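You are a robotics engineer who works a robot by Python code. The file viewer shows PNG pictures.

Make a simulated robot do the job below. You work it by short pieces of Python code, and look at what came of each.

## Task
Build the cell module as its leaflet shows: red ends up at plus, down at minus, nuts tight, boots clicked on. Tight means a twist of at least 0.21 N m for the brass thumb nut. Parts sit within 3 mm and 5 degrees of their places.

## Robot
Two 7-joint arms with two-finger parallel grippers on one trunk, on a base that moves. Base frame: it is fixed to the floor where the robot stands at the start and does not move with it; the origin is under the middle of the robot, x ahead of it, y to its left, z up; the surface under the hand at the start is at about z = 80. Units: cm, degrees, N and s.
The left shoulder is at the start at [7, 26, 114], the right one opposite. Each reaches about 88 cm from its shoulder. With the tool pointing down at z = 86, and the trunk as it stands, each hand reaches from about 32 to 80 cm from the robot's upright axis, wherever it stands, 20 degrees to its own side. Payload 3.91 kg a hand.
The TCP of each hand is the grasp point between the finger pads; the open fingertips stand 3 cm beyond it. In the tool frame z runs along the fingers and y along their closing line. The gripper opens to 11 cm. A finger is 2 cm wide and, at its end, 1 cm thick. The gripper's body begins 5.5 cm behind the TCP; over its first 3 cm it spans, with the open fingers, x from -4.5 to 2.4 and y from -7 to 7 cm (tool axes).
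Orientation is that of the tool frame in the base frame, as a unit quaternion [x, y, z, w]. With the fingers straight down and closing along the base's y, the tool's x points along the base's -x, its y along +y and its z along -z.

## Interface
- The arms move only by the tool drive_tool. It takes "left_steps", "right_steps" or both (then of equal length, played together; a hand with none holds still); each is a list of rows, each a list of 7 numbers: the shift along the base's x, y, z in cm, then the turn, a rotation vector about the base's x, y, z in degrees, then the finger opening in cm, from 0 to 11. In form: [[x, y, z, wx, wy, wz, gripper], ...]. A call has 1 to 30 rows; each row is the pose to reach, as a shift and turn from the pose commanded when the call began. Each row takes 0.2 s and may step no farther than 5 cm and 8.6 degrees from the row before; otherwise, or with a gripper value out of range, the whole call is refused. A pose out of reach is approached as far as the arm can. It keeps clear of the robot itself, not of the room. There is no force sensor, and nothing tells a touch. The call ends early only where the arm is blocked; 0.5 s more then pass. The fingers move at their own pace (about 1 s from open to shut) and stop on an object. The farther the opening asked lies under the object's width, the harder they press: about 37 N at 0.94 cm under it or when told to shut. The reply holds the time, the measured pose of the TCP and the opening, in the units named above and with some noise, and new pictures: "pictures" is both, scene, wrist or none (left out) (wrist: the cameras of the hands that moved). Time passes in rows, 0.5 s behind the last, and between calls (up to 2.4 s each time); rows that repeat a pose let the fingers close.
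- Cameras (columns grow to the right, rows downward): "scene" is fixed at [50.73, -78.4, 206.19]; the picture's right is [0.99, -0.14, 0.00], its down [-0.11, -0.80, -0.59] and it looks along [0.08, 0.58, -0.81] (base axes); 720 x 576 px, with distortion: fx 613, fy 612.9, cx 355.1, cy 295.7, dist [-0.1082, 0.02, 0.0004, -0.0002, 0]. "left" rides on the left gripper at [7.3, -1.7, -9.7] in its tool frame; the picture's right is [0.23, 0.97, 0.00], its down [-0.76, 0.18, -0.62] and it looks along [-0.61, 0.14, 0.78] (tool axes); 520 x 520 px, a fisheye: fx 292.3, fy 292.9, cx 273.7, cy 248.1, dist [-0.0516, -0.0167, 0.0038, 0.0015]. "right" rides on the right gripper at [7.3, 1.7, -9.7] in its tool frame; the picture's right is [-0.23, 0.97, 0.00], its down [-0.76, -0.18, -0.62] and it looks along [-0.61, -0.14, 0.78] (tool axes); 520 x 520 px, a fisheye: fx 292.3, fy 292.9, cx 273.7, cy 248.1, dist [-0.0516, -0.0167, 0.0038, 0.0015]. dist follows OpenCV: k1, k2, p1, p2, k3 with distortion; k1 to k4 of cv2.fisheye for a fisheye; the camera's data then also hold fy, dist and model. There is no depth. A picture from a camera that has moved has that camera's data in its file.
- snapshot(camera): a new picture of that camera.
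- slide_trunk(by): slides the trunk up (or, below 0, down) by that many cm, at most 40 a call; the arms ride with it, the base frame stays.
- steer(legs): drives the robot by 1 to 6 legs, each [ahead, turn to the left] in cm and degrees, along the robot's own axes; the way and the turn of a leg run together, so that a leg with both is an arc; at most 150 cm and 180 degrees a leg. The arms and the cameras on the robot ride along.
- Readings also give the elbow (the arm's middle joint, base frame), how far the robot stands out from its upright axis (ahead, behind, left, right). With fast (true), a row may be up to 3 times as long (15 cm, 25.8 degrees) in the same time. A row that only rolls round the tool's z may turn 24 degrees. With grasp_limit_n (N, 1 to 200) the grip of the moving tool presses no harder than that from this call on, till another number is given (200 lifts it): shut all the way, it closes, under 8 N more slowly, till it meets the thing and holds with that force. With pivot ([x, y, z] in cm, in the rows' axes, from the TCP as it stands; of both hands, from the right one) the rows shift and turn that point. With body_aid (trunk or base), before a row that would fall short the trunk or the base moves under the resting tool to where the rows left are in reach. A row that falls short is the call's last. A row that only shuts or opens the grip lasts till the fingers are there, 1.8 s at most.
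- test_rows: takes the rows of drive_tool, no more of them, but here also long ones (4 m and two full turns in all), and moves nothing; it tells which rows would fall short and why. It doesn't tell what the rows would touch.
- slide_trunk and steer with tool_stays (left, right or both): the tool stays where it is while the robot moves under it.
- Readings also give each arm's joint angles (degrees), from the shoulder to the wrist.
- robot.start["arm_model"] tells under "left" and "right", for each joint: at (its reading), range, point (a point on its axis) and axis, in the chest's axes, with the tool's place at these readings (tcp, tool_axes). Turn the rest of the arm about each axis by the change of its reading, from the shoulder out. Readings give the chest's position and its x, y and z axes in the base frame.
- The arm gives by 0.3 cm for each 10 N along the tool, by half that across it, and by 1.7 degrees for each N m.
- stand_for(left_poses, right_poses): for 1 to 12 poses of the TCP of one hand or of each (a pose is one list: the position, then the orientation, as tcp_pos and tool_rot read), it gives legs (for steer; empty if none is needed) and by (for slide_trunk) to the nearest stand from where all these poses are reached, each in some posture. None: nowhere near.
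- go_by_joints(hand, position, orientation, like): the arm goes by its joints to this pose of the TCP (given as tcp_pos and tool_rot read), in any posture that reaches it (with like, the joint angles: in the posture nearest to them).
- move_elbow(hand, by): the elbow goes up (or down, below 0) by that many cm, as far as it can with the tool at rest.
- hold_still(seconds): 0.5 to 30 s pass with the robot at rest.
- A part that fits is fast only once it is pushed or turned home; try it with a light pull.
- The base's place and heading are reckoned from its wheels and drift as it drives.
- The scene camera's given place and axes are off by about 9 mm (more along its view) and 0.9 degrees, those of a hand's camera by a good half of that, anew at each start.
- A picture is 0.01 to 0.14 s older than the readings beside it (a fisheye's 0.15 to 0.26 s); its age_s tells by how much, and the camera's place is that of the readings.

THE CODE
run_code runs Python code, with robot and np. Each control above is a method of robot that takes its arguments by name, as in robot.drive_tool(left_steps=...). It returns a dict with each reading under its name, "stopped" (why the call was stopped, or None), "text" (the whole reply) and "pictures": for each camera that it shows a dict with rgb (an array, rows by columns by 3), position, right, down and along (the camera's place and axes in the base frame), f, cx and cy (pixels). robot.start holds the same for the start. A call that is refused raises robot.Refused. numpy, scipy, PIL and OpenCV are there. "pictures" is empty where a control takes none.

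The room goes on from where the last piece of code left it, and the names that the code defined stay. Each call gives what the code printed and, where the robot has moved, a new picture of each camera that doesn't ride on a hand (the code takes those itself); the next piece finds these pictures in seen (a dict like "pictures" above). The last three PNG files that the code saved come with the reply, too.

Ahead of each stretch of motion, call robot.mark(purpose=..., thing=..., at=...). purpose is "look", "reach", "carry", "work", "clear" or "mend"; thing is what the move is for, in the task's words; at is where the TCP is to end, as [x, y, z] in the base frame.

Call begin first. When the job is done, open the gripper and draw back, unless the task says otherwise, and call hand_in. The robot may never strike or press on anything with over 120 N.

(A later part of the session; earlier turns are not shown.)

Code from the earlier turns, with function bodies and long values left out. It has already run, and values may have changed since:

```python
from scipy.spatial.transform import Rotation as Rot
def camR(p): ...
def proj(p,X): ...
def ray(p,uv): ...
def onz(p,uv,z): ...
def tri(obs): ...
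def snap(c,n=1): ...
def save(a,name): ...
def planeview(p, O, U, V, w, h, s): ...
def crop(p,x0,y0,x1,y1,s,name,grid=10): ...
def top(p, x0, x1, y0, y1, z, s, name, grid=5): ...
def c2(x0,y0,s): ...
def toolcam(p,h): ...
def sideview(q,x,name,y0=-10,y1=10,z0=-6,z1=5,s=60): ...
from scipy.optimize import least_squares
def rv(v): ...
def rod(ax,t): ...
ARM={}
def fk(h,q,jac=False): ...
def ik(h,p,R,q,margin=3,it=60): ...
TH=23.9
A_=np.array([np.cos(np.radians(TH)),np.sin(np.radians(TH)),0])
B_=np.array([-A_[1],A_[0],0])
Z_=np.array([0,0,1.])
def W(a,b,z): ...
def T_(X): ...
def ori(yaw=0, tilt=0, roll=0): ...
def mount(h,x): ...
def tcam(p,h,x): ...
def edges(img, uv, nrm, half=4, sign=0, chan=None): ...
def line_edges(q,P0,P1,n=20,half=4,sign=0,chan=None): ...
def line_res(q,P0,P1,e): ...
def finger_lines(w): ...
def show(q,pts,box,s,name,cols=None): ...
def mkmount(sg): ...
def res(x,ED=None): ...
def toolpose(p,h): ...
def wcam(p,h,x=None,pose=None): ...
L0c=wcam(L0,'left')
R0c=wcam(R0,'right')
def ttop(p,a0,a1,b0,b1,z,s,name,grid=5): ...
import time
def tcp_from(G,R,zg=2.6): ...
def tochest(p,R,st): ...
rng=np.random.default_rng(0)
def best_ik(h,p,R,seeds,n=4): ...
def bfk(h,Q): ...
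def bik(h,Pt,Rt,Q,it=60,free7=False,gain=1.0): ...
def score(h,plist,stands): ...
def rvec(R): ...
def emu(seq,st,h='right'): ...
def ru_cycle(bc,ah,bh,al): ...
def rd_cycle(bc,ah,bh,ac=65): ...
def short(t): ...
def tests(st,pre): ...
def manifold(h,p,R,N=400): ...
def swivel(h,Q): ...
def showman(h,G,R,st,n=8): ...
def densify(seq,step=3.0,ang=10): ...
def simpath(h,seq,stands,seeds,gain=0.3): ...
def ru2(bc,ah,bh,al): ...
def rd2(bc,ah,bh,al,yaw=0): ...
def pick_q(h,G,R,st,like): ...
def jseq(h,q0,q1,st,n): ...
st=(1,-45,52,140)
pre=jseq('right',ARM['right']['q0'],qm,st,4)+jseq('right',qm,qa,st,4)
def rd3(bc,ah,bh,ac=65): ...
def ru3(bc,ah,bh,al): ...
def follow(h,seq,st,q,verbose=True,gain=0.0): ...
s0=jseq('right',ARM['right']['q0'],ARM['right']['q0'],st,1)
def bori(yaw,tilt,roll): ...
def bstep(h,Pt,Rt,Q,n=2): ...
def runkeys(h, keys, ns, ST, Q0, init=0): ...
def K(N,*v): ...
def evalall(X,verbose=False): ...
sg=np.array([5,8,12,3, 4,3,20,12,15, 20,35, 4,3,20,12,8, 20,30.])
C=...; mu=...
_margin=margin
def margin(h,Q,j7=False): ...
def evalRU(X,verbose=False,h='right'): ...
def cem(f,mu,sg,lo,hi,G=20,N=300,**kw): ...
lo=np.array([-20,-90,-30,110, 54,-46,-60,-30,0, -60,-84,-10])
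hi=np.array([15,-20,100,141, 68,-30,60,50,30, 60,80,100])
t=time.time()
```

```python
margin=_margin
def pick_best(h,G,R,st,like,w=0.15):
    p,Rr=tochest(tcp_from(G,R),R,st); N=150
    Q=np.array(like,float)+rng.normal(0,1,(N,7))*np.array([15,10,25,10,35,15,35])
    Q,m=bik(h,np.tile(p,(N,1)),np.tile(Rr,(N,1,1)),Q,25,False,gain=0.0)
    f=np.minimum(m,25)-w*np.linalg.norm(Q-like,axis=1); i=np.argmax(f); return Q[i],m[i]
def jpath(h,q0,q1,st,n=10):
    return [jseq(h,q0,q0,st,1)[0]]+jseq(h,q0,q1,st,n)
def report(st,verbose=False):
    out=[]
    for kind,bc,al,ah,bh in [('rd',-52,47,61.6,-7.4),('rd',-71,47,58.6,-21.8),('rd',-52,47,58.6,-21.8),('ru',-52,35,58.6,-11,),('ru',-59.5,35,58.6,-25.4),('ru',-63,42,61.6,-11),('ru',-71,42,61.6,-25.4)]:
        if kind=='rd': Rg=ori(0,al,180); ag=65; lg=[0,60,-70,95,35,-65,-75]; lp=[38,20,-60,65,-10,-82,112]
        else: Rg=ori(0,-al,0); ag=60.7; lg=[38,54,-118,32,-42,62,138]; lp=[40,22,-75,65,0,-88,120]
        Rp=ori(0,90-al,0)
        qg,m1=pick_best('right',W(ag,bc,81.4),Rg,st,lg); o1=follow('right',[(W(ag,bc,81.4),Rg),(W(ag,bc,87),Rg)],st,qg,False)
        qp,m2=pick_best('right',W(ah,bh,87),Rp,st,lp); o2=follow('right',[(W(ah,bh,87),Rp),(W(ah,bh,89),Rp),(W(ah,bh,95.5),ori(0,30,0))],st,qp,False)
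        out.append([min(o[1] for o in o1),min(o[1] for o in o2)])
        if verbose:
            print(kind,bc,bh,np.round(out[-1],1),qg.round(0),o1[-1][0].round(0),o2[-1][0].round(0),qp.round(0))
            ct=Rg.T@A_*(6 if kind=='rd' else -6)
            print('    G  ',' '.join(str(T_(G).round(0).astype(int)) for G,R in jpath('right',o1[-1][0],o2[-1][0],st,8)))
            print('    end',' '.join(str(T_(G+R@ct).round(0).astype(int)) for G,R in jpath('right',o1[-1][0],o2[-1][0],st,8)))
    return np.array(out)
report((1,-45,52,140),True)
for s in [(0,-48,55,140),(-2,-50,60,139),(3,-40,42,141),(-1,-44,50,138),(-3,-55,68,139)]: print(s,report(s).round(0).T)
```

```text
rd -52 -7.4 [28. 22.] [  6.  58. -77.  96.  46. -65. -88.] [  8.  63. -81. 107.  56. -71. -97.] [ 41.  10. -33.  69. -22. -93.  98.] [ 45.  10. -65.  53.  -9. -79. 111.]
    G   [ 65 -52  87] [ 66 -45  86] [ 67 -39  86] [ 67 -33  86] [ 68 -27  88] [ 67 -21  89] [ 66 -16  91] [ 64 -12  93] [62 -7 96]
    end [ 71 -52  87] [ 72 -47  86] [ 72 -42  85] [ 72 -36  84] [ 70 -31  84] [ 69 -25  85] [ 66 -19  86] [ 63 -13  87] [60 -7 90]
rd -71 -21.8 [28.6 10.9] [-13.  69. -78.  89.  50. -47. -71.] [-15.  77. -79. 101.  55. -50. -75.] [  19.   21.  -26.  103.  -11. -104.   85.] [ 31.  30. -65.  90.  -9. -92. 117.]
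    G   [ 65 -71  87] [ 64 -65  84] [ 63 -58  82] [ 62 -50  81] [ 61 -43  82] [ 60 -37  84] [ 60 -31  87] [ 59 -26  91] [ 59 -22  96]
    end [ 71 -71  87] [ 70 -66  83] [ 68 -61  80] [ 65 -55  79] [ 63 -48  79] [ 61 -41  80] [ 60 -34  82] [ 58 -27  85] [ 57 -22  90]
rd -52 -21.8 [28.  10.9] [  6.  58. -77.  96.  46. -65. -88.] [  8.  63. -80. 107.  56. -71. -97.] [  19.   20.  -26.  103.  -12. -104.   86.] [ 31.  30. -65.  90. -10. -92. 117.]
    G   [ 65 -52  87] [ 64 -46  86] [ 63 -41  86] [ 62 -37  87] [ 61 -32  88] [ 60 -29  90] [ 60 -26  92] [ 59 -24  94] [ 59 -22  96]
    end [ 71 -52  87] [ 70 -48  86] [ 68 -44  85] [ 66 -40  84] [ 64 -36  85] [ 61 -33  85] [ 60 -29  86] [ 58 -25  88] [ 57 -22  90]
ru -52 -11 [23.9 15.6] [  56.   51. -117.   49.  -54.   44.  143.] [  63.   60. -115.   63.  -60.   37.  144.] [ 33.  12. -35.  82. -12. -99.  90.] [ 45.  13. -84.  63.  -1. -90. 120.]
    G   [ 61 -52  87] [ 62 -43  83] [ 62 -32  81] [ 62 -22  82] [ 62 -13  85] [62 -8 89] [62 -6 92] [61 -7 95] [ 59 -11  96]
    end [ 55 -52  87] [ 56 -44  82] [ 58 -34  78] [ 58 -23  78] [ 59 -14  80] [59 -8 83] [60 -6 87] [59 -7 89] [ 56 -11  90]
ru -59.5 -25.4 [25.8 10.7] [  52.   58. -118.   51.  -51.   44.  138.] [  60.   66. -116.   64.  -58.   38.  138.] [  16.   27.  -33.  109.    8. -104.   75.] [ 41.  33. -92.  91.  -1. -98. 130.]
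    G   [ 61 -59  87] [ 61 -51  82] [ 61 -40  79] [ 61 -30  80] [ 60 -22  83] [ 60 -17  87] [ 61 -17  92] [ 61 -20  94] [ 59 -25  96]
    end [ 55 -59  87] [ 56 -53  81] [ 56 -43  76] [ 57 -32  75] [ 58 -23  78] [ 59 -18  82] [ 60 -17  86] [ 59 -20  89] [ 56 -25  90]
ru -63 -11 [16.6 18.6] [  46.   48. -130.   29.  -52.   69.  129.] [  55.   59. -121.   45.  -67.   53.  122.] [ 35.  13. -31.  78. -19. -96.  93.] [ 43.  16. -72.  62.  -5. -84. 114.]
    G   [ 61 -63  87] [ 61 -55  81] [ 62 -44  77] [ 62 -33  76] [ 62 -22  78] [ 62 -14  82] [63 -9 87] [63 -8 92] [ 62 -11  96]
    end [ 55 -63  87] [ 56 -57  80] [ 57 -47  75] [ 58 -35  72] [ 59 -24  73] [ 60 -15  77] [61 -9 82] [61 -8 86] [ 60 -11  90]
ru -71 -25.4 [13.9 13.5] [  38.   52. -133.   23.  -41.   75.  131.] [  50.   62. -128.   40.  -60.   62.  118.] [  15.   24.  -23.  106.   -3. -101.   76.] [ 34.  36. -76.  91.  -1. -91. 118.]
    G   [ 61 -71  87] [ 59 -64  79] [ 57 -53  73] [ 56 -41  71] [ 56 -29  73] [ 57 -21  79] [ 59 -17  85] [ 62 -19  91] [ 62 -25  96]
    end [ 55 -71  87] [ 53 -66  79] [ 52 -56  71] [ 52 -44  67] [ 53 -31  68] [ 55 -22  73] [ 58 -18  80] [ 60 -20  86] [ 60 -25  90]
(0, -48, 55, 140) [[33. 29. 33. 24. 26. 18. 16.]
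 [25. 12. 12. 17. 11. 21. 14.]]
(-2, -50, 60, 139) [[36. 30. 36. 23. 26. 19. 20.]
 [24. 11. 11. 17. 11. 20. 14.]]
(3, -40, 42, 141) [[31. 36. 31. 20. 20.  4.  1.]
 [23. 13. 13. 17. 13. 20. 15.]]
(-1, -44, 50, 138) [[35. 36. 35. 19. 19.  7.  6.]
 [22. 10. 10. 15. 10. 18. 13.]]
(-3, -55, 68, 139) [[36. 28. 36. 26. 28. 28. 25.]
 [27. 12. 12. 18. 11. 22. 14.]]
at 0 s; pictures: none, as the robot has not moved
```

```python
def evalboth(X,verbose=False,h='right'):
    N=len(X); ST=X[:,:4]; tot=[]
    v=X[:,4:9]; mid=K(N,v[:,0],v[:,1],96.5,v[:,2],v[:,3],-180); q0=K(N,80+X[:,9],X[:,11],-125-X[:,9]*1.5,65,X[:,10],30,-70-X[:,10])
    _,_,_,KQ=runkeys(h,[mid,mid],[1],ST,q0,14); qm=KQ[-1]
    for bc,al in ((-52,31),(-59.5,38),(-63,42),(-71,42)):
        tot.append(runkeys(h,[mid,K(N,60.7,bc,86,0,-al,-180),K(N,60.7,bc,81.4,0,-al,-180)],[12,3],ST,qm))
    for ah,bh,al in ((61.6,-11,48),(58.6,-11,59),(58.6,-25.4,52),(61.6,-25.4,48)):
        tot.append(runkeys(h,[mid,K(N,ah,bh,94.5,0,al-v[:,4],-180),K(N,ah,bh,89,0,al,-180),K(N,ah,bh,87,0,al,-180)],[10,4,1],ST,qm))
    v=X[:,12:17]; mid=K(N,v[:,0],v[:,1],96.5,v[:,2],v[:,3],-100); q0=K(N,40+X[:,17],80,-75-X[:,17]*1.5,90,X[:,18],-30,50-X[:,18])
    _,_,_,KQ=runkeys(h,[mid,mid],[1],ST,q0,14); qm=KQ[-1]
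    for bc in (-52,-71):
        tot.append(runkeys(h,[mid,K(N,65,bc,86,0,42,0),K(N,65,bc,81.4,0,42,0)],[12,2],ST,qm))
    for ah,bh in ((61.6,-7.4),(58.6,-21.8)):
        tot.append(runkeys(h,[mid,K(N,ah,bh,94.5,0,48-v[:,4],-180),K(N,ah,bh,89,0,48,-180),K(N,ah,bh,87,0,48,-180)],[10,4,1],ST,qm))
    mg=np.array([t[0] for t in tot]); tr=np.array([t[1] for t in tot]); sw=np.array([t[2] for t in tot])
    if verbose:
        for t in tot: print(t[0][0].round(1),t[1][0].round(0),t[2][0].round(0),t[3][0][0].round(0),t[3][-1][0].round(0))
    return -np.log(np.exp(-np.clip(mg,-200,30)/3).sum(0))*3-0.03*tr.mean(0)-0.3*np.maximum(-45-sw.min(0),0)
lo=np.array([-20,-90,-30,110, 54,-46,-60,-30,0, -60,-84,-10, 56,-44,-40,0,0,-60,-84]); hi=np.array([15,-20,100,141, 68,-30,60,50,25, 60,80,100, 68,-32,40,50,20,60,84])
t=time.time()
b=cem(evalboth,[-6,-61,79,138, 63,-34,-3,-15,14,10,-55,60, 66,-38,10,25,5,0,-40],[2,3,5,2, 3,3,12,10,6,15,15,10, 2,2,12,10,5,15,20],lo,hi,G=30,N=300)
print(b[0].round(1),b[1].round(0),round(time.time()-t)); evalboth(b[1][None],True); XB=b[1]
```

```text
-2.2 [ -4. -53.  68. 140.  63. -30.   2. -11.  14.   5. -70.  46.  65. -33.  16.  38.  13.  23. -36.] 54
16.0 70.0 25.0 [  90.   60. -126.   76.  -55.   19.   -6.] [  52.   63. -128.   52.  -26.   50.  -17.]
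13.6 99.0 27.0 [  90.   60. -126.   76.  -55.   19.   -6.] [  39.   62. -126.   39.  -20.   66.  -20.]
12.5 124.0 99.0 [  90.   60. -126.   76.  -55.   19.   -6.] [  28.   58. -123.   24.  -16.   79.  -20.]
10.5 163.0 99.0 [  90.   60. -126.   76.  -55.   19.   -6.] [  14.   63. -115.   26.    5.   78.   -8.]
12.5 102.0 51.0 [  90.   60. -126.   76.  -55.   19.   -6.] [  68.   12. -134.   40.  -59.  -26.   25.]
9.2 135.0 56.0 [  90.   60. -126.   76.  -55.   19.   -6.] [  62.    3. -138.   31.  -66.  -32.   31.]
4.1 131.0 43.0 [  90.   60. -126.   76.  -55.   19.   -6.] [  69.   24. -135.   78.  -76.  -47.   58.]
13.4 112.0 39.0 [  90.   60. -126.   76.  -55.   19.   -6.] [  71.   30. -134.   79.  -67.  -47.   45.]
9.4 119.0 6.0 [  71.   70. -109.  109.  -51.  -55.   73.] [  35.   69. -111.   95.   -3.  -63.  163.]
13.0 163.0 7.0 [  71.   70. -109.  109.  -51.  -55.   73.] [  21.   72. -133.   87.   37.  -54.  156.]
11.5 159.0 99.0 [  71.   70. -109.  109.  -51.  -55.   73.] [  62.    5. -122.   14.  -54.  -26.    3.]
5.7 95.0 32.0 [  71.   70. -109.  109.  -51.  -55.   73.] [  66.   28. -121.   73.  -74.  -50.   41.]
at 0 s; pictures: none, as the robot has not moved
```

```python
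def kp(a,b,z,yaw,tilt,roll): return (W(a,b,z),ori(yaw,tilt,roll))
def rdk(bc,ah,bh,yaw):
    return [kp(66,bc+3,88,0,42,0),kp(65,bc,81.4,0,42,0),kp(65,bc,87,0,42,0),kp(66,-35,96.5,yaw/2,33,-100),kp(ah,bh,94.5,yaw,40,-180),kp(ah,bh,87,yaw,48,-180),kp(ah,bh,94.5,yaw,40,-180),kp(66,-35,96.5,yaw/2,33,-100)]
def ruk(bc,ah,bh,al):
    return [kp(63,-32,96.5,0,-10,-180),kp(60.7,bc,86,0,-al,-180),kp(60.7,bc,81.4,0,-al,-180),kp(60.7,bc,86,0,-al,-180),kp(63,-32,96.5,0,-10,-180),kp(ah,bh,94.5,0,76-al,-180),kp(ah,bh,89,0,90-al,-180),kp(ah,bh,87,0,90-al,-180),kp(ah,bh,94.5,0,76-al,-180)]
pre=[kp(62,-20,110,50,5,-40),kp(66,-35,98,15,25,-40)]
for st in [(-4,-55,70,140),(-6,-60,78,139),(-2,-52,64,140)]:
    print(st)
    for nm,seq in [('rd',pre+rdk(-52,61.6,-7.4,20)),('rd',pre+rdk(-71,58.6,-21.8,20)),('rd',pre+rdk(-71,58.6,-21.8,0)),('ru',pre+rdk(-71,58.6,-21.8,20)[3:-1]+ruk(-71,61.6,-11,42)),('ru',pre+rdk(-71,58.6,-21.8,20)[3:-1]+ruk(-59.5,58.6,-25.4,38)),('ru',pre+rdk(-71,58.6,-21.8,20)[3:-1]+ruk(-52,58.6,-11,31)),('ru',pre+rdk(-71,58.6,-21.8,20)[3:-1]+ruk(-63,61.6,-25.4,42))]:
        try: print('  ',nm,short(emu(seq,st)['text']))
        except robot.Refused as e: print('  ',nm,e)
```

```text
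(-4, -55, 70, 140)
   rd every row is in reach
   rd every row is in reach
   rd every row is in reach
   ru every row is in reach
   ru every row is in reach
   ru every row is in reach
   ru every row is in reach
(-6, -60, 78, 139)
   rd every row is in reach
   rd every row is in reach
   rd every row is in reach
   ru row 9 (row 9: the arm is stretched; short by 0.9 cm and 0.0 degrees; another posture of the arm reaches the last pose
   ru every row is in reach
   ru every row is in reach
   ru every row is in reach
(-2, -52, 64, 140)
   rd every row is in reach
   rd every row is in reach
   rd every row is in reach
   ru every row is in reach
   ru every row is in reach
   ru every row is in reach
   ru every row is in reach
at 0 s; pictures: scene
```

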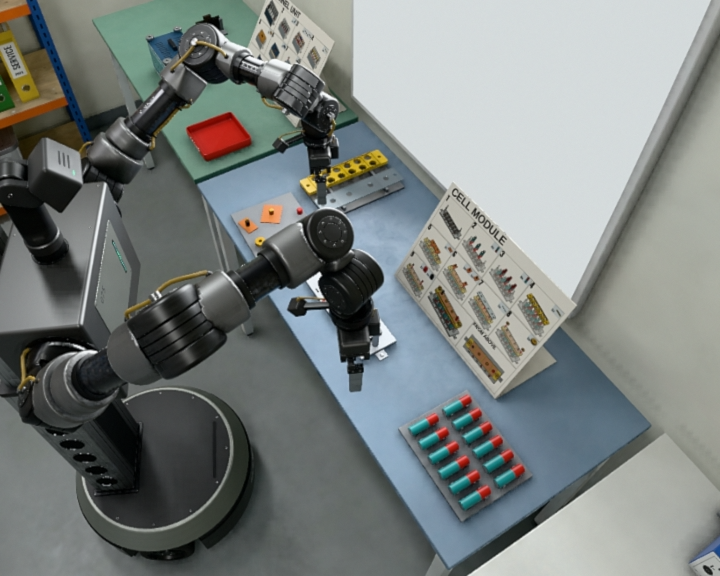

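```python
tgt=W(-3,-54,0); hd=TH+68
ang=np.degrees(np.arctan2(tgt[1],tgt[0]))+180; dist=np.hypot(tgt[0],tgt[1]); print(tgt,ang,dist)
robot.mark(purpose='reach',thing='cells',at=[float(v) for v in W(65,-52,83).round(1)])
r=robot.slide_trunk(by=26); print(r['text'])
r=robot.steer(legs=[[0,float(ang)],[-float(dist),0],[0,float(hd-ang)]]); print(r['text']); LAST=r
```

```text
[ 19.13488382 -50.58513834   0.        ] 110.72016988013576 54.08326913195984
time_s: 3.7
left_tcp_pos: [56.93, 28.23, 134.7]
left_tool_rot: [0.002, 1.0, 0.001, -0.001]
left_grip_width: 11.02
left_joint angles: [128.6, 26.3, -120.1, 83.4, -83.8, 35.0, 139.8]
left_elbow: [35.13, 40.51, 160.35]
right_tcp_pos: [57.8, -23.94, 142.89]
right_tool_rot: [0.0, 1.0, 0.0, 0.0]
right_grip_width: 10.98
right_joint angles: [137.1, 13.0, -131.5, 70.3, -83.8, 51.5, 132.6]
right_elbow: [33.78, -32.22, 165.86]
trunk travel left (down, up): [-91.0, 3.0]
robot x, y, heading: [-0.07, 0.01, 0.1]
stands out: [63.2, 28.4, 48.7, 40.5]
chest position: [0.13, 0.02, 139.88]
chest axes: [[1.0, 0.0, -0.0006], [0.0, 1.0, -0.0001], [0.0006, 0.0001, 1.0]]
time_s: 13.1
left_tcp_pos: [-9.98, 4.86, 134.98]
left_tool_rot: [0.727, -0.686, 0.001, 0.0]
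left_grip_width: 11.02
left_joint angles: [128.5, 26.4, -119.9, 83.5, -84.0, 34.9, 139.9]
left_elbow: [-21.1, -17.04, 160.48]
right_tcp_pos: [41.93, 8.98, 142.8]
right_tool_rot: [0.727, -0.686, 0.0, 0.001]
right_grip_width: 10.98
right_joint angles: [137.1, 12.9, -131.5, 70.1, -84.0, 51.5, 132.4]
right_elbow: [51.44, -14.55, 165.91]
trunk travel left (down, up): [-90.9, 3.1]
robot x, y, heading: [21.07, -50.2, 93.1]
stands out: [63.2, 28.4, 48.6, 40.6]
chest position: [21.34, -50.18, 139.87]
chest axes: [[-0.0576, 0.9983, -0.0003], [-0.9983, -0.0576, 0.0007], [0.0007, 0.0004, 1.0]]
at 13 s; pictures: scene
```

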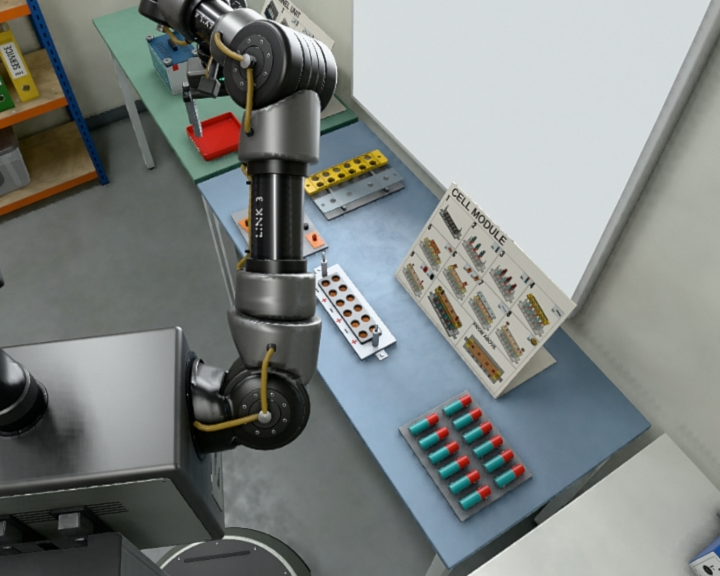

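```python
S1=snap('scene',12); R1=snap('right',8); L1=snap('left',4)
R1c=wcam(R1,'right')
crop(R1,0,0,520,330,2.5,'a.png',20)
ttop(R1c,42,100,-45,35,82.3,16,'b.png')
crop(S1,300,245,410,370,9,'c.png',10)
```

```text
at 13 s; pictures: a.png, b.png, c.png
```

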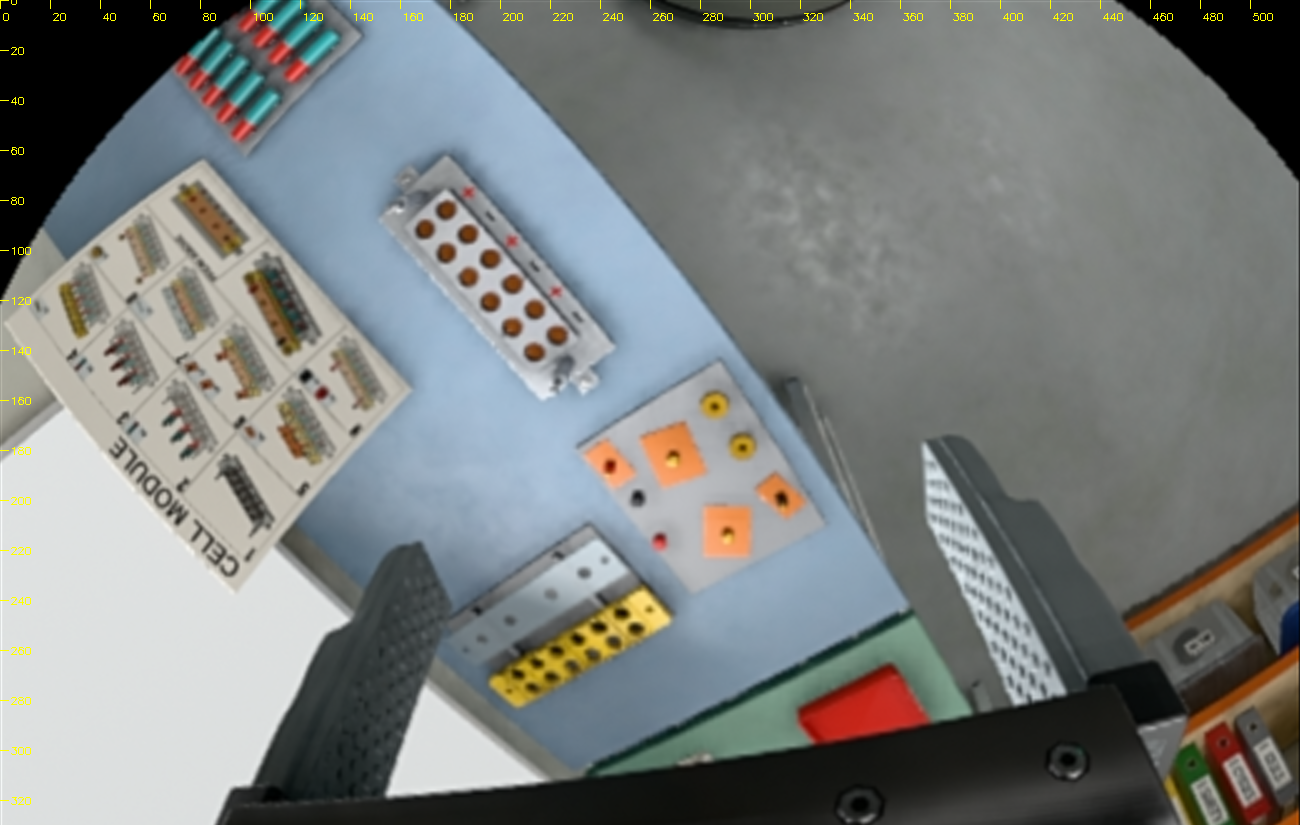

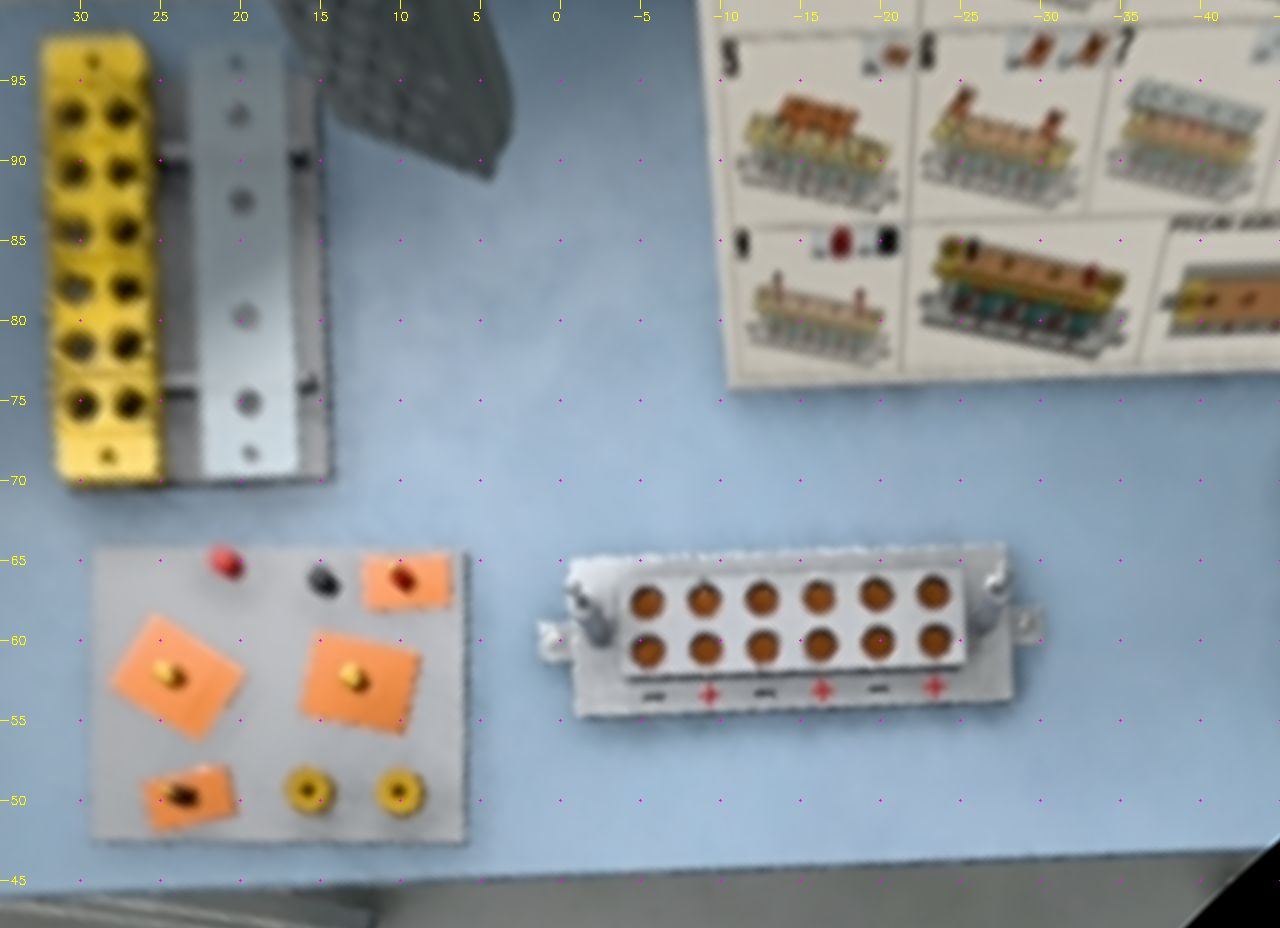

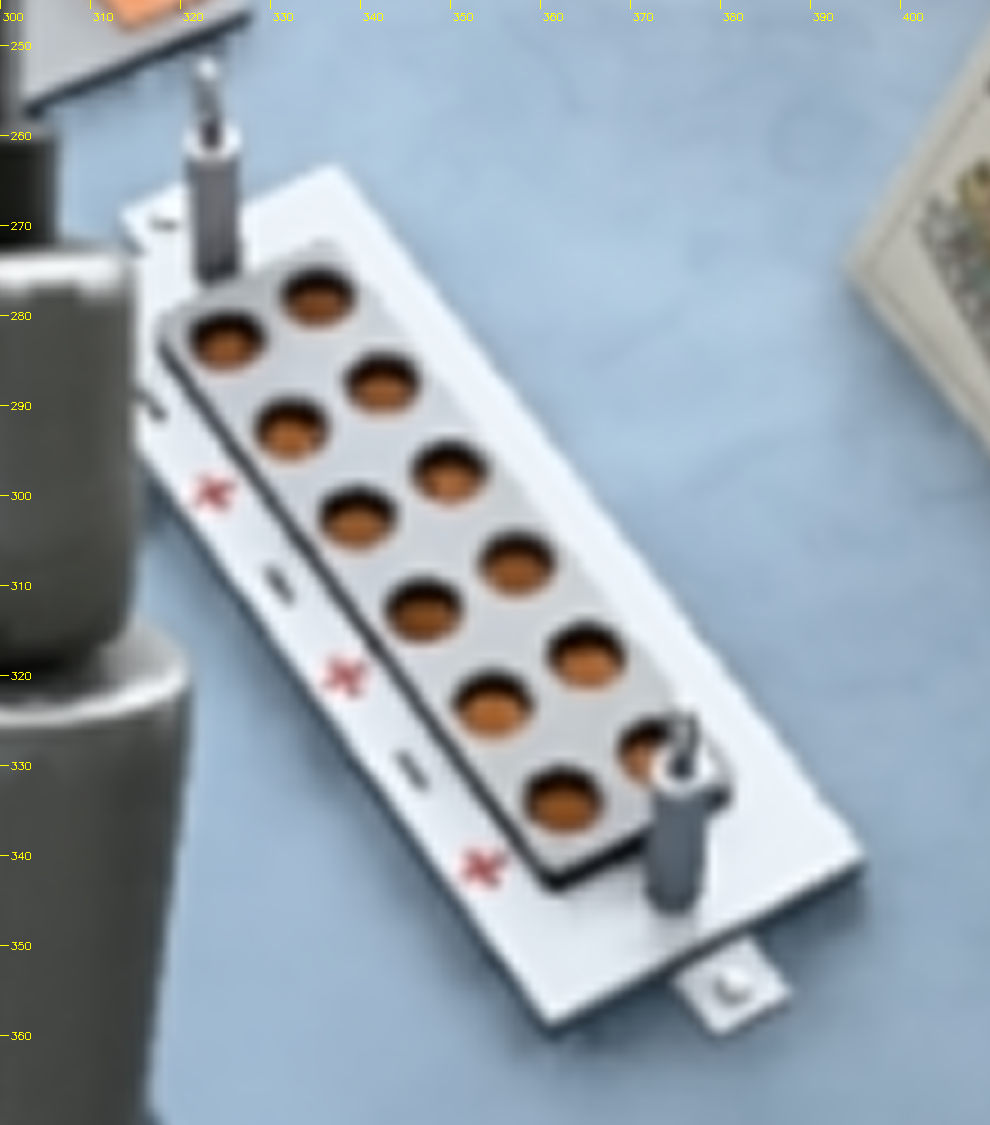

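```python
OFF=np.zeros(3)
def setframe(cx,cy,th):
    # holder centre (base x,y) is put at a=60,b=-16.4
    global TH,A_,B_,OFF
    TH=th; A_=np.array([np.cos(np.radians(TH)),np.sin(np.radians(TH)),0]); B_=np.array([-A_[1],A_[0],0]); OFF=np.array([cx,cy,0])-60*A_+16.4*B_
def W(a,b,z): return a*A_+b*B_+z*Z_+OFF
def T_(X): X=np.asarray(X)-OFF; return np.stack([X@A_,X@B_,X[...,2]],-1)
SOCK=[(da,9-3.6*c) for da in (-1.5,1.5) for c in range(6)]  # index = row*6+col ; col0 = left(minus end)
def sockc(hp,k):
    c,s=np.cos(np.radians(hp[2])),np.sin(np.radians(hp[2])); da,db=SOCK[k]
    return np.array([hp[0]+c*da-s*db,hp[1]+s*da+c*db,hp[3]])
def circ_edges(q,C,r,half=2,n=24,sign=1,chan=None,ang=None):
    t=np.arange(n)*2*np.pi/n if ang is None else ang; d=np.stack([np.cos(t),np.sin(t),0*t],1); tg=np.stack([-np.sin(t),np.cos(t),0*t],1)
    uv=proj(q,C+r*d); tt=proj(q,C+r*d+0.01*tg)-uv; tt/=np.linalg.norm(tt,axis=1)[:,None]; nr=np.stack([-tt[:,1],tt[:,0]],1)
    nr*=np.sign(((proj(q,C+(r+0.01)*d)-uv)*nr).sum(1))[:,None]
    return edges(q['rgb'],uv,nr,half,sign,chan)
def circ_res(q,C,r,e):
    X=onz(q,e,C[2]); d=X-C; n=np.linalg.norm(d,axis=1); Xc=C+d*(r/n)[:,None]; tg=np.cross(Z_,d/n[:,None])
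    uv=proj(q,Xc); tt=proj(q,Xc+0.01*tg)-uv; tt/=np.linalg.norm(tt,axis=1)[:,None]
    return ((e-uv)[:,0]*tt[:,1]-(e-uv)[:,1]*tt[:,0])
def holder_edges(q,hp,ks,half,thr=15):
    E=[]
    for k in ks:
        e,st=circ_edges(q,sockc(hp,k),hp[4],half,chan=q['rgb'][...,2]); 
        g=st>max(thr,0.45*np.percentile(st,75))
        if g.sum()>8: E.append((k,e[g]))
    return E
def fit_holder(q,hp,ks=range(12),free=(0,1,2,3,4),halfs=(4,2,1.5)):
    hp=np.array(hp,float); free=list(free)
    for half in halfs:
        E=holder_edges(q,hp,ks,half)
        def f(x):
            h=hp.copy(); h[free]=x; return np.concatenate([circ_res(q,sockc(h,k),h[4],e) for k,e in E])
        s=least_squares(f,hp[free],loss='cauchy',f_scale=0.4); hp[free]=s.x
    return hp,E,np.median(np.abs(s.fun))
c=W(60.08,-16.4,0)
for q in (L0c,R0c):
    hp,E,e=fit_holder(q,[c[0],c[1],24,82.35,1.12]); print(hp.round(2),e)
HP0=hp.copy()
c=W(61.2,-14.5,0); hp,E,e=fit_holder(R1c,[c[0],c[1],25.9,82.35,1.12],halfs=(2,1.5)); print(hp.round(2),e)
hp,E,e=fit_holder(R1c,[c[0],c[1],25.9,82.35,1.12],free=(0,1,2,4),halfs=(2,1.5)); print(hp.round(2),e)
HP=hp.copy(); setframe(*HP[:3])
def stand(r):
    c=T_(np.array(r['chest position'])); ax=r['chest axes'][0]; return (c[0],c[1],np.degrees(np.arctan2(ax[1],ax[0]))-TH,c[2])
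print(stand(LAST))
ttop(R1c,42,100,-80,0,81.4,16,'b.png')
```

```text
[61.45  9.36 24.22 82.37  1.05] 0.10291242998414245
[61.74  9.48 24.24 82.26  1.06] 0.08401417763297392
[61.85 11.63 25.92 82.04  1.04] 0.07093378586566787
[61.75 11.59 25.93 82.35  1.03] 0.09295606815271587
(np.float64(-3.352853311305237), np.float64(-54.278577911639815), np.float64(67.3737906896041), np.float64(139.87))
at 13 s; pictures: b.png
```

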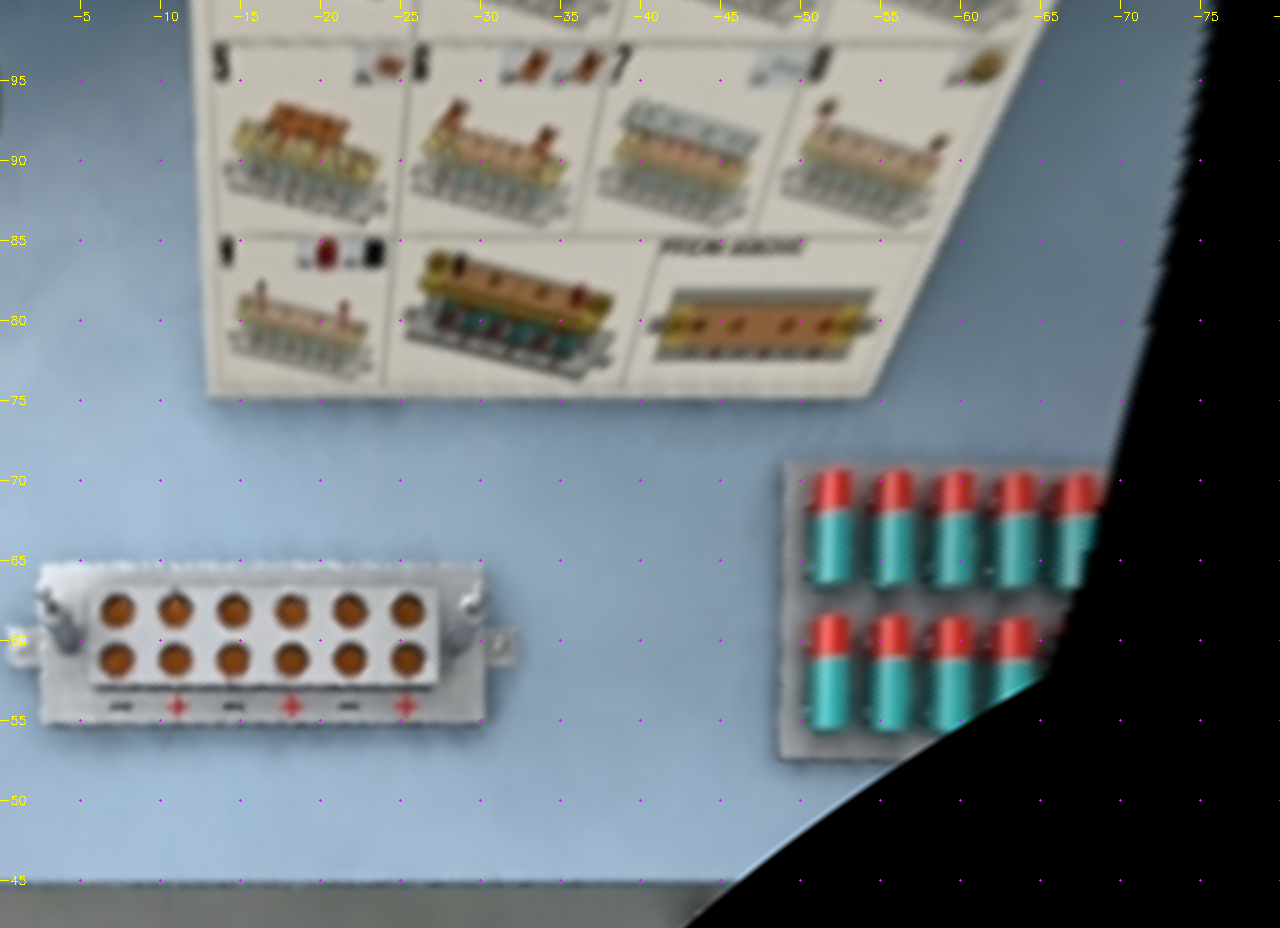

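```python
ZG={'right':2.6,'left':2.6}
def k2pose(k,h):
    R=ori(k[3],k[4],k[5]); 
    if len(k)>7: R=rv(A_*k[7])@R
    return W(k[0],k[1],k[2])-ZG[h]*R[:,2],R
def reading(r,h): return np.array(r[h+'_tcp_pos'],float),Rot.from_quat(r[h+'_tool_rot']).as_matrix()
CMD={h:reading(LAST,h) for h in ('left','right')}
def pose2k(p,R,h,grip,rollhint=0):
    G=T_(p+ZG[h]*R[:,2]); Rl=rv([0,0,-TH])@R; t=Rl[:,2]
    tilt=np.degrees(np.arccos(-t[2]))
    if tilt<1.5: yaw=np.degrees(np.arctan2(-Rl[1,0],-Rl[0,0])); return np.array([*G,yaw,0,0,grip,0.])
    raise ValueError
CUR={h:pose2k(*CMD[h],h,11.0) for h in CMD}; print(CUR)
def plan(h,keys,start=None,v=4.2,w=8.3,acc=0.34,vend=None):
    # keys: (a,b,z,yaw,tilt,roll,grip[,lean][,blend cm]) ; corners are rounded, ends eased
    P=[np.array(CUR[h] if start is None else start,float)]; bl=[0]
    for k in keys:
        k=list(k); kk=np.zeros(8); kk[:min(len(k),8)]=k[:8]; P.append(kk); bl.append(k[8] if len(k)>8 else 0.5)
    pts=[P[0]]
    for i in range(1,len(P)-1):
        f=bl[i]; f0,f1=(f if np.ndim(f) else (f,f)); a=P[i]+(P[i-1]-P[i])*f0; b=P[i]+(P[i+1]-P[i])*f1
        pts+=[pts[-1]+(a-pts[-1])*s for s in np.linspace(0,1,30)[1:]]
        pts+=[(1-s)**2*a+2*s*(1-s)*P[i]+s*s*b for s in np.linspace(0,1,40)[1:]]
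    pts+=[pts[-1]+(P[-1]-pts[-1])*s for s in np.linspace(0,1,40)[1:]]
    pts=np.array(pts); ps=[k2pose(k,h) for k in pts]
    pp=np.array([p for p,R in ps]); RR=Rot.from_matrix(np.array([R for p,R in ps]))
    c=np.maximum(np.linalg.norm(np.diff(pp,axis=0),axis=1)/v,np.degrees((RR[1:]*RR[:-1].inv()).magnitude())/w)+1e-7
    s=np.r_[0,np.cumsum(c)]; L=s[-1]
    n=1
    while True:
        i=np.arange(n); sp=np.minimum(1,np.minimum((i+1)*acc*1.3,(n-i)*acc-acc*0.5))
        if sp.sum()>=L: break
        n+=1
    si=np.cumsum(sp)*L/sp.sum()
    return np.stack([np.interp(si,s,pts[:,j]) for j in range(8)],1)
def torows(h,KK,cmd=None):
    p0,R0_=CMD[h] if cmd is None else cmd; rows=[]
    for k in KK:
        p,R=k2pose(k,h); rows.append([float(x) for x in list(p-p0)+list(rvec(R@R0_.T))+[k[6]]])
    return rows
LOG=[]
def run(h,KK,test=True,**kw):
    global LAST
    assert len(KK)<=30,len(KK)
    rows=torows(h,KK)
    if test:
        t=robot.test_rows(**{h+'_steps':rows})['text']
        if 'every row' not in t: raise RuntimeError(t)
    r=robot.drive_tool(**{h+'_steps':rows},**kw); LAST=r
    CMD[h]=k2pose(KK[-1],h); CUR[h]=np.array(KK[-1])
    p,R=reading(r,h); dp=p-CMD[h][0]; dw=rvec(R@CMD[h][1].T); dp=np.array([dp@A_,dp@B_,dp[2]]); dw=np.array([dw@A_,dw@B_,dw[2]])
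    LOG.append((h,CUR[h].copy(),dp,dw,r[h+'_grip_width'],r[h+'_joint angles']))
    print(f"t={r['time_s']} n={len(KK)} err {dp.round(2)} {dw.round(2)} grip {r[h+'_grip_width']} q {np.round(r[h+'_joint angles'])} trunk {r['chest position'][2]}", r['stopped'] or '')
    if r['stopped']: print(r['text']); raise RuntimeError('stopped')
    return r
def go(h,keys,test=True,kw={},**pk): return run(h,plan(h,keys,**pk),test,**kw)
def mark(purpose,thing,k,h='right'): robot.mark(purpose=purpose,thing=thing,at=[float(x) for x in k2pose(np.array(list(k)[:7]+[0.]),h)[0].round(1)])
V=[]
def view(h,n=4,tag=''):
    p=snap(h,n); p['h']=h; p['cmd']=CMD[h]; p['k']=CUR[h].copy(); p['read']=reading(LAST,h); p['tag']=tag; p['q']=LAST[h+'_joint angles']; p['grip']=LAST[h+'_grip_width']; V.append(p); return p
R1['h']='right'; R1['cmd']=CMD['right']; R1['read']=reading(LAST,'right'); R1['tag']='stand'; V.append(R1)
k1=(64,-22,100,35,12,-15,2.9)
KK=plan('right',[k1]); print(len(KK))
KK2=plan('right',[(66,-38,96,10,30,-5,2.9),(63,-51.6,88,0,42,0,2.9)],start=KK[-1]); print(len(KK2))
print(robot.test_rows(right_steps=torows('right',np.r_[KK[1::2],KK2,[[64.2,-51.6,81.4,0,42,0,2.9,0]]]))['text'])
mark('reach','cell',(64.2,-51.6,81.4,0,42,0,2.9))
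run('right',KK)
p=view('right',6); print(toolpose(p,'right')[0],p['read'][0],CMD['right'][0])
crop(p,0,0,520,330,2.5,'a.png',20)
```

```text
{'left': array([ -7.45226202,   8.91088991, 132.3800052 ,  67.39562553,   0.        ,   0.        ,  11.        ,   0.        ]), 'right': array([ 41.02728892, -10.07832917, 140.2000052 ,  67.39574003,   0.        ,   0.        ,  11.        ,   0.        ])}
14
11
every row is in reach
t=16.7 n=14 err [ 0.06 -0.05 -0.  ] [ 0.03 -0.09  0.18] grip 2.96 q [  94.   54. -122.   86.  -56.   -6.  139.] trunk 139.59 
[ 67.68323934   7.80096063 102.38258408] [ 67.61   7.81 102.54] [ 67.53679221   7.82686692 102.54318376]
at 17 s; pictures: scene, a.png
```

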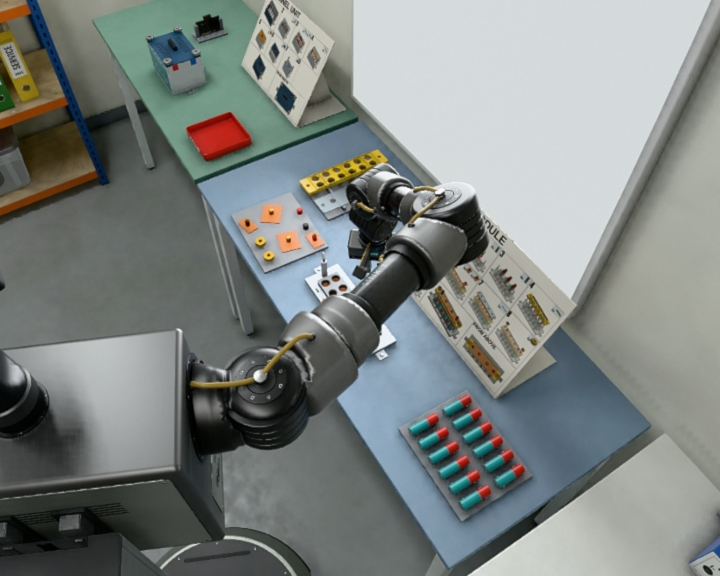

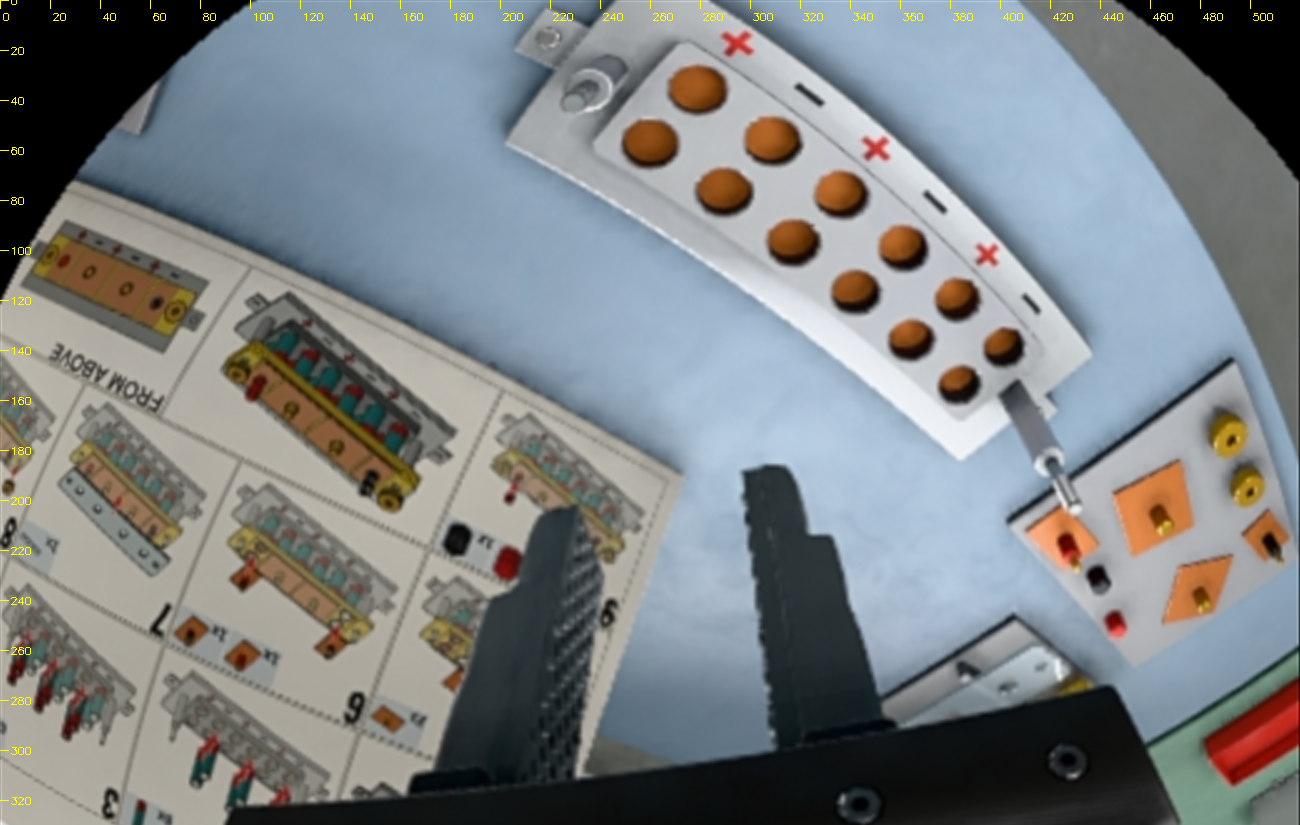

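```python
for i in range(3):
    q=robot.snapshot(camera='right'); pp=q['pictures']['right']; t,Rt=toolpose(pp,'right'); print(t.round(3),rvec(Rt@CMD['right'][1].T).round(2),pp['age_s'],q['taken'])
p=V[-1]
for pose in (None,p['read'],p['cmd']):
    q=wcam(p,'right',pose=pose); hp,E,e=fit_holder(q,HP); print(hp.round(2),e)
show(q,[e for k,e in E],(230,10,430,180),6,'a.png')
# leaflet plane
a=planeview(q,W(75.2+29.7*0.335,-12.8,80+29.7*0.942),-B_,-(0.335*A_+0.942*Z_),42,29.7,32); save(a*1.2,'b.png')
```

```text
[ 67.683   7.801 102.383] [0.13 0.08 0.21] 0.182 
[ 67.683   7.801 102.383] [0.13 0.08 0.21] 0.182 
[ 67.683   7.801 102.383] [0.13 0.08 0.21] 0.182 
[61.85 11.56 26.07 82.15  1.09] 0.14690921654672978
[61.83 11.56 26.06 82.27  1.09] 0.14253710520752189
[61.74 11.57 25.88 82.27  1.09] 0.14498026107889717
at 17 s; pictures: a.png, b.png
```

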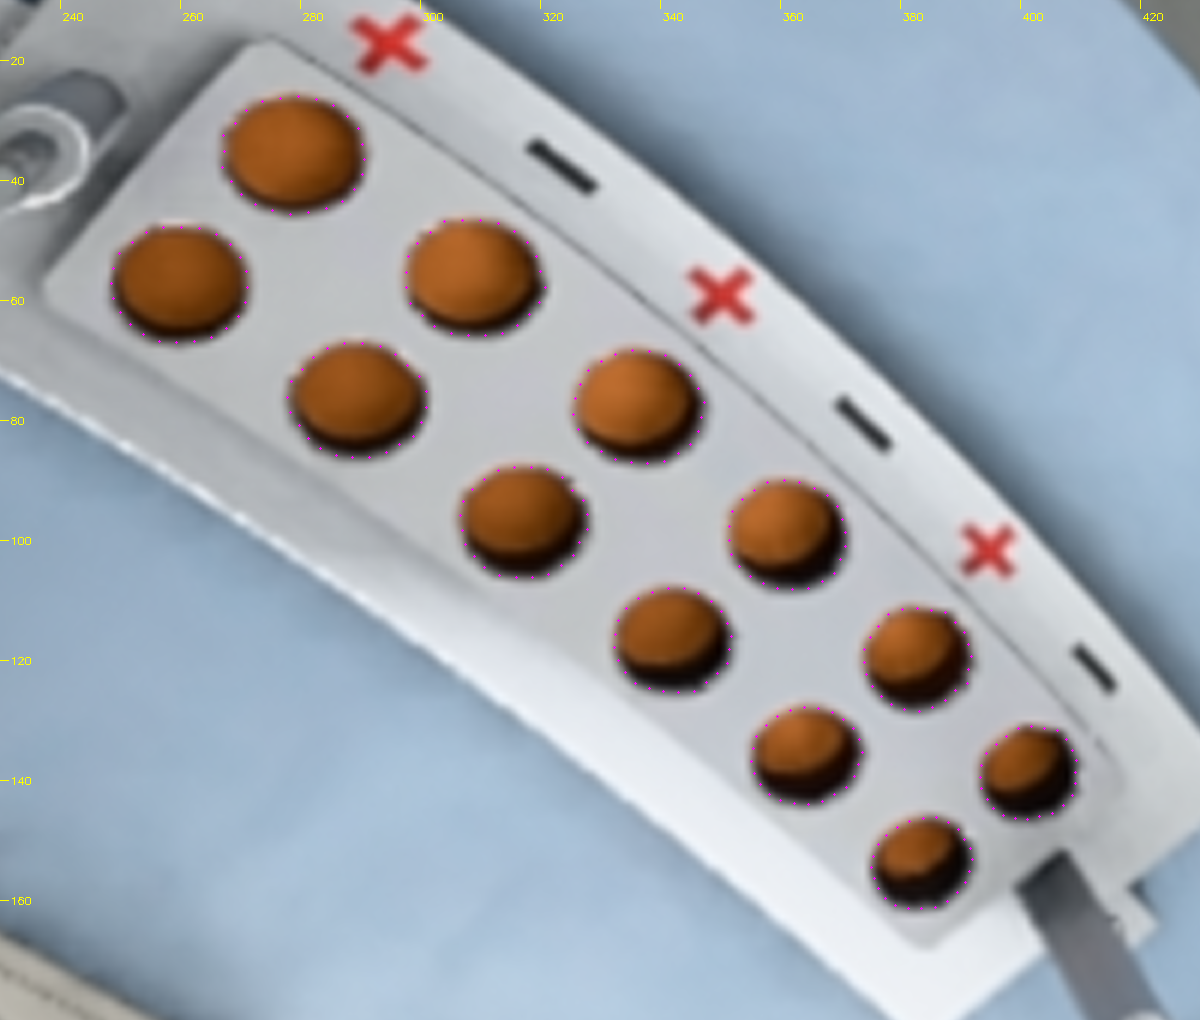

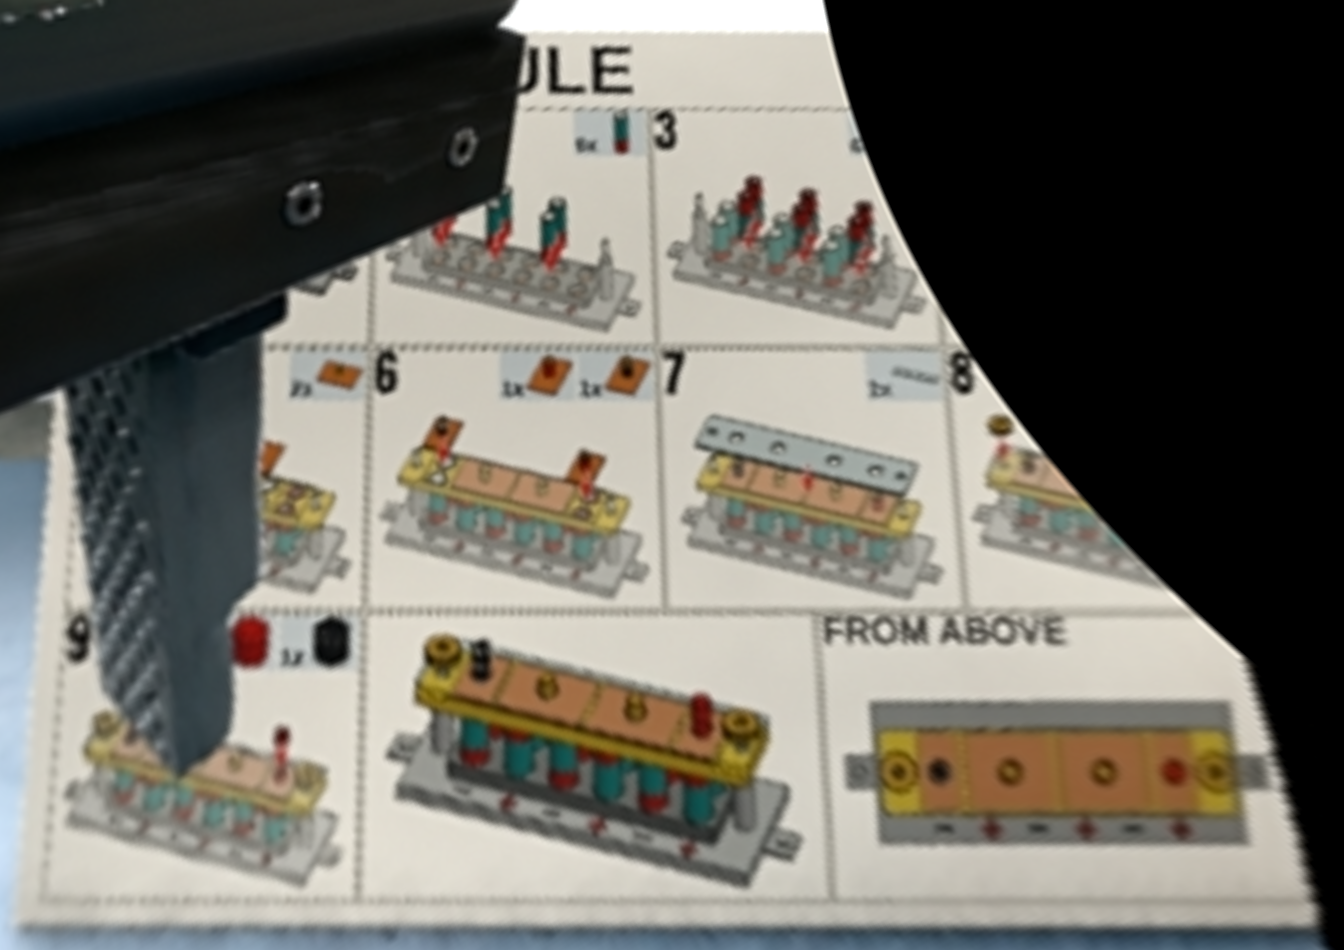

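```python
go('right',[(66,-38,96,10,30,-5,2.9),(63,-51.6,87,0,42,0,2.9)])
p=view('right',6); t,Rt=toolpose(p,'right'); print(t-CMD['right'][0],rvec(Rt@CMD['right'][1].T))
crop(p,0,0,520,330,2.5,'a.png',20)
crop(p,120,0,340,180,6,'b.png',20)
```

```text
t=19.5 n=11 err [ 0.02 -0.11  0.15] [-0.18  0.08 -0.25] grip 2.96 q [ 22.  75. -84. 110. -20. -72. 163.] trunk 139.55 
[ 0.25414744 -0.0054352   0.13936359] [-0.09527064  0.09261505 -0.2589273 ]
at 19 s; pictures: scene, a.png, b.png
```

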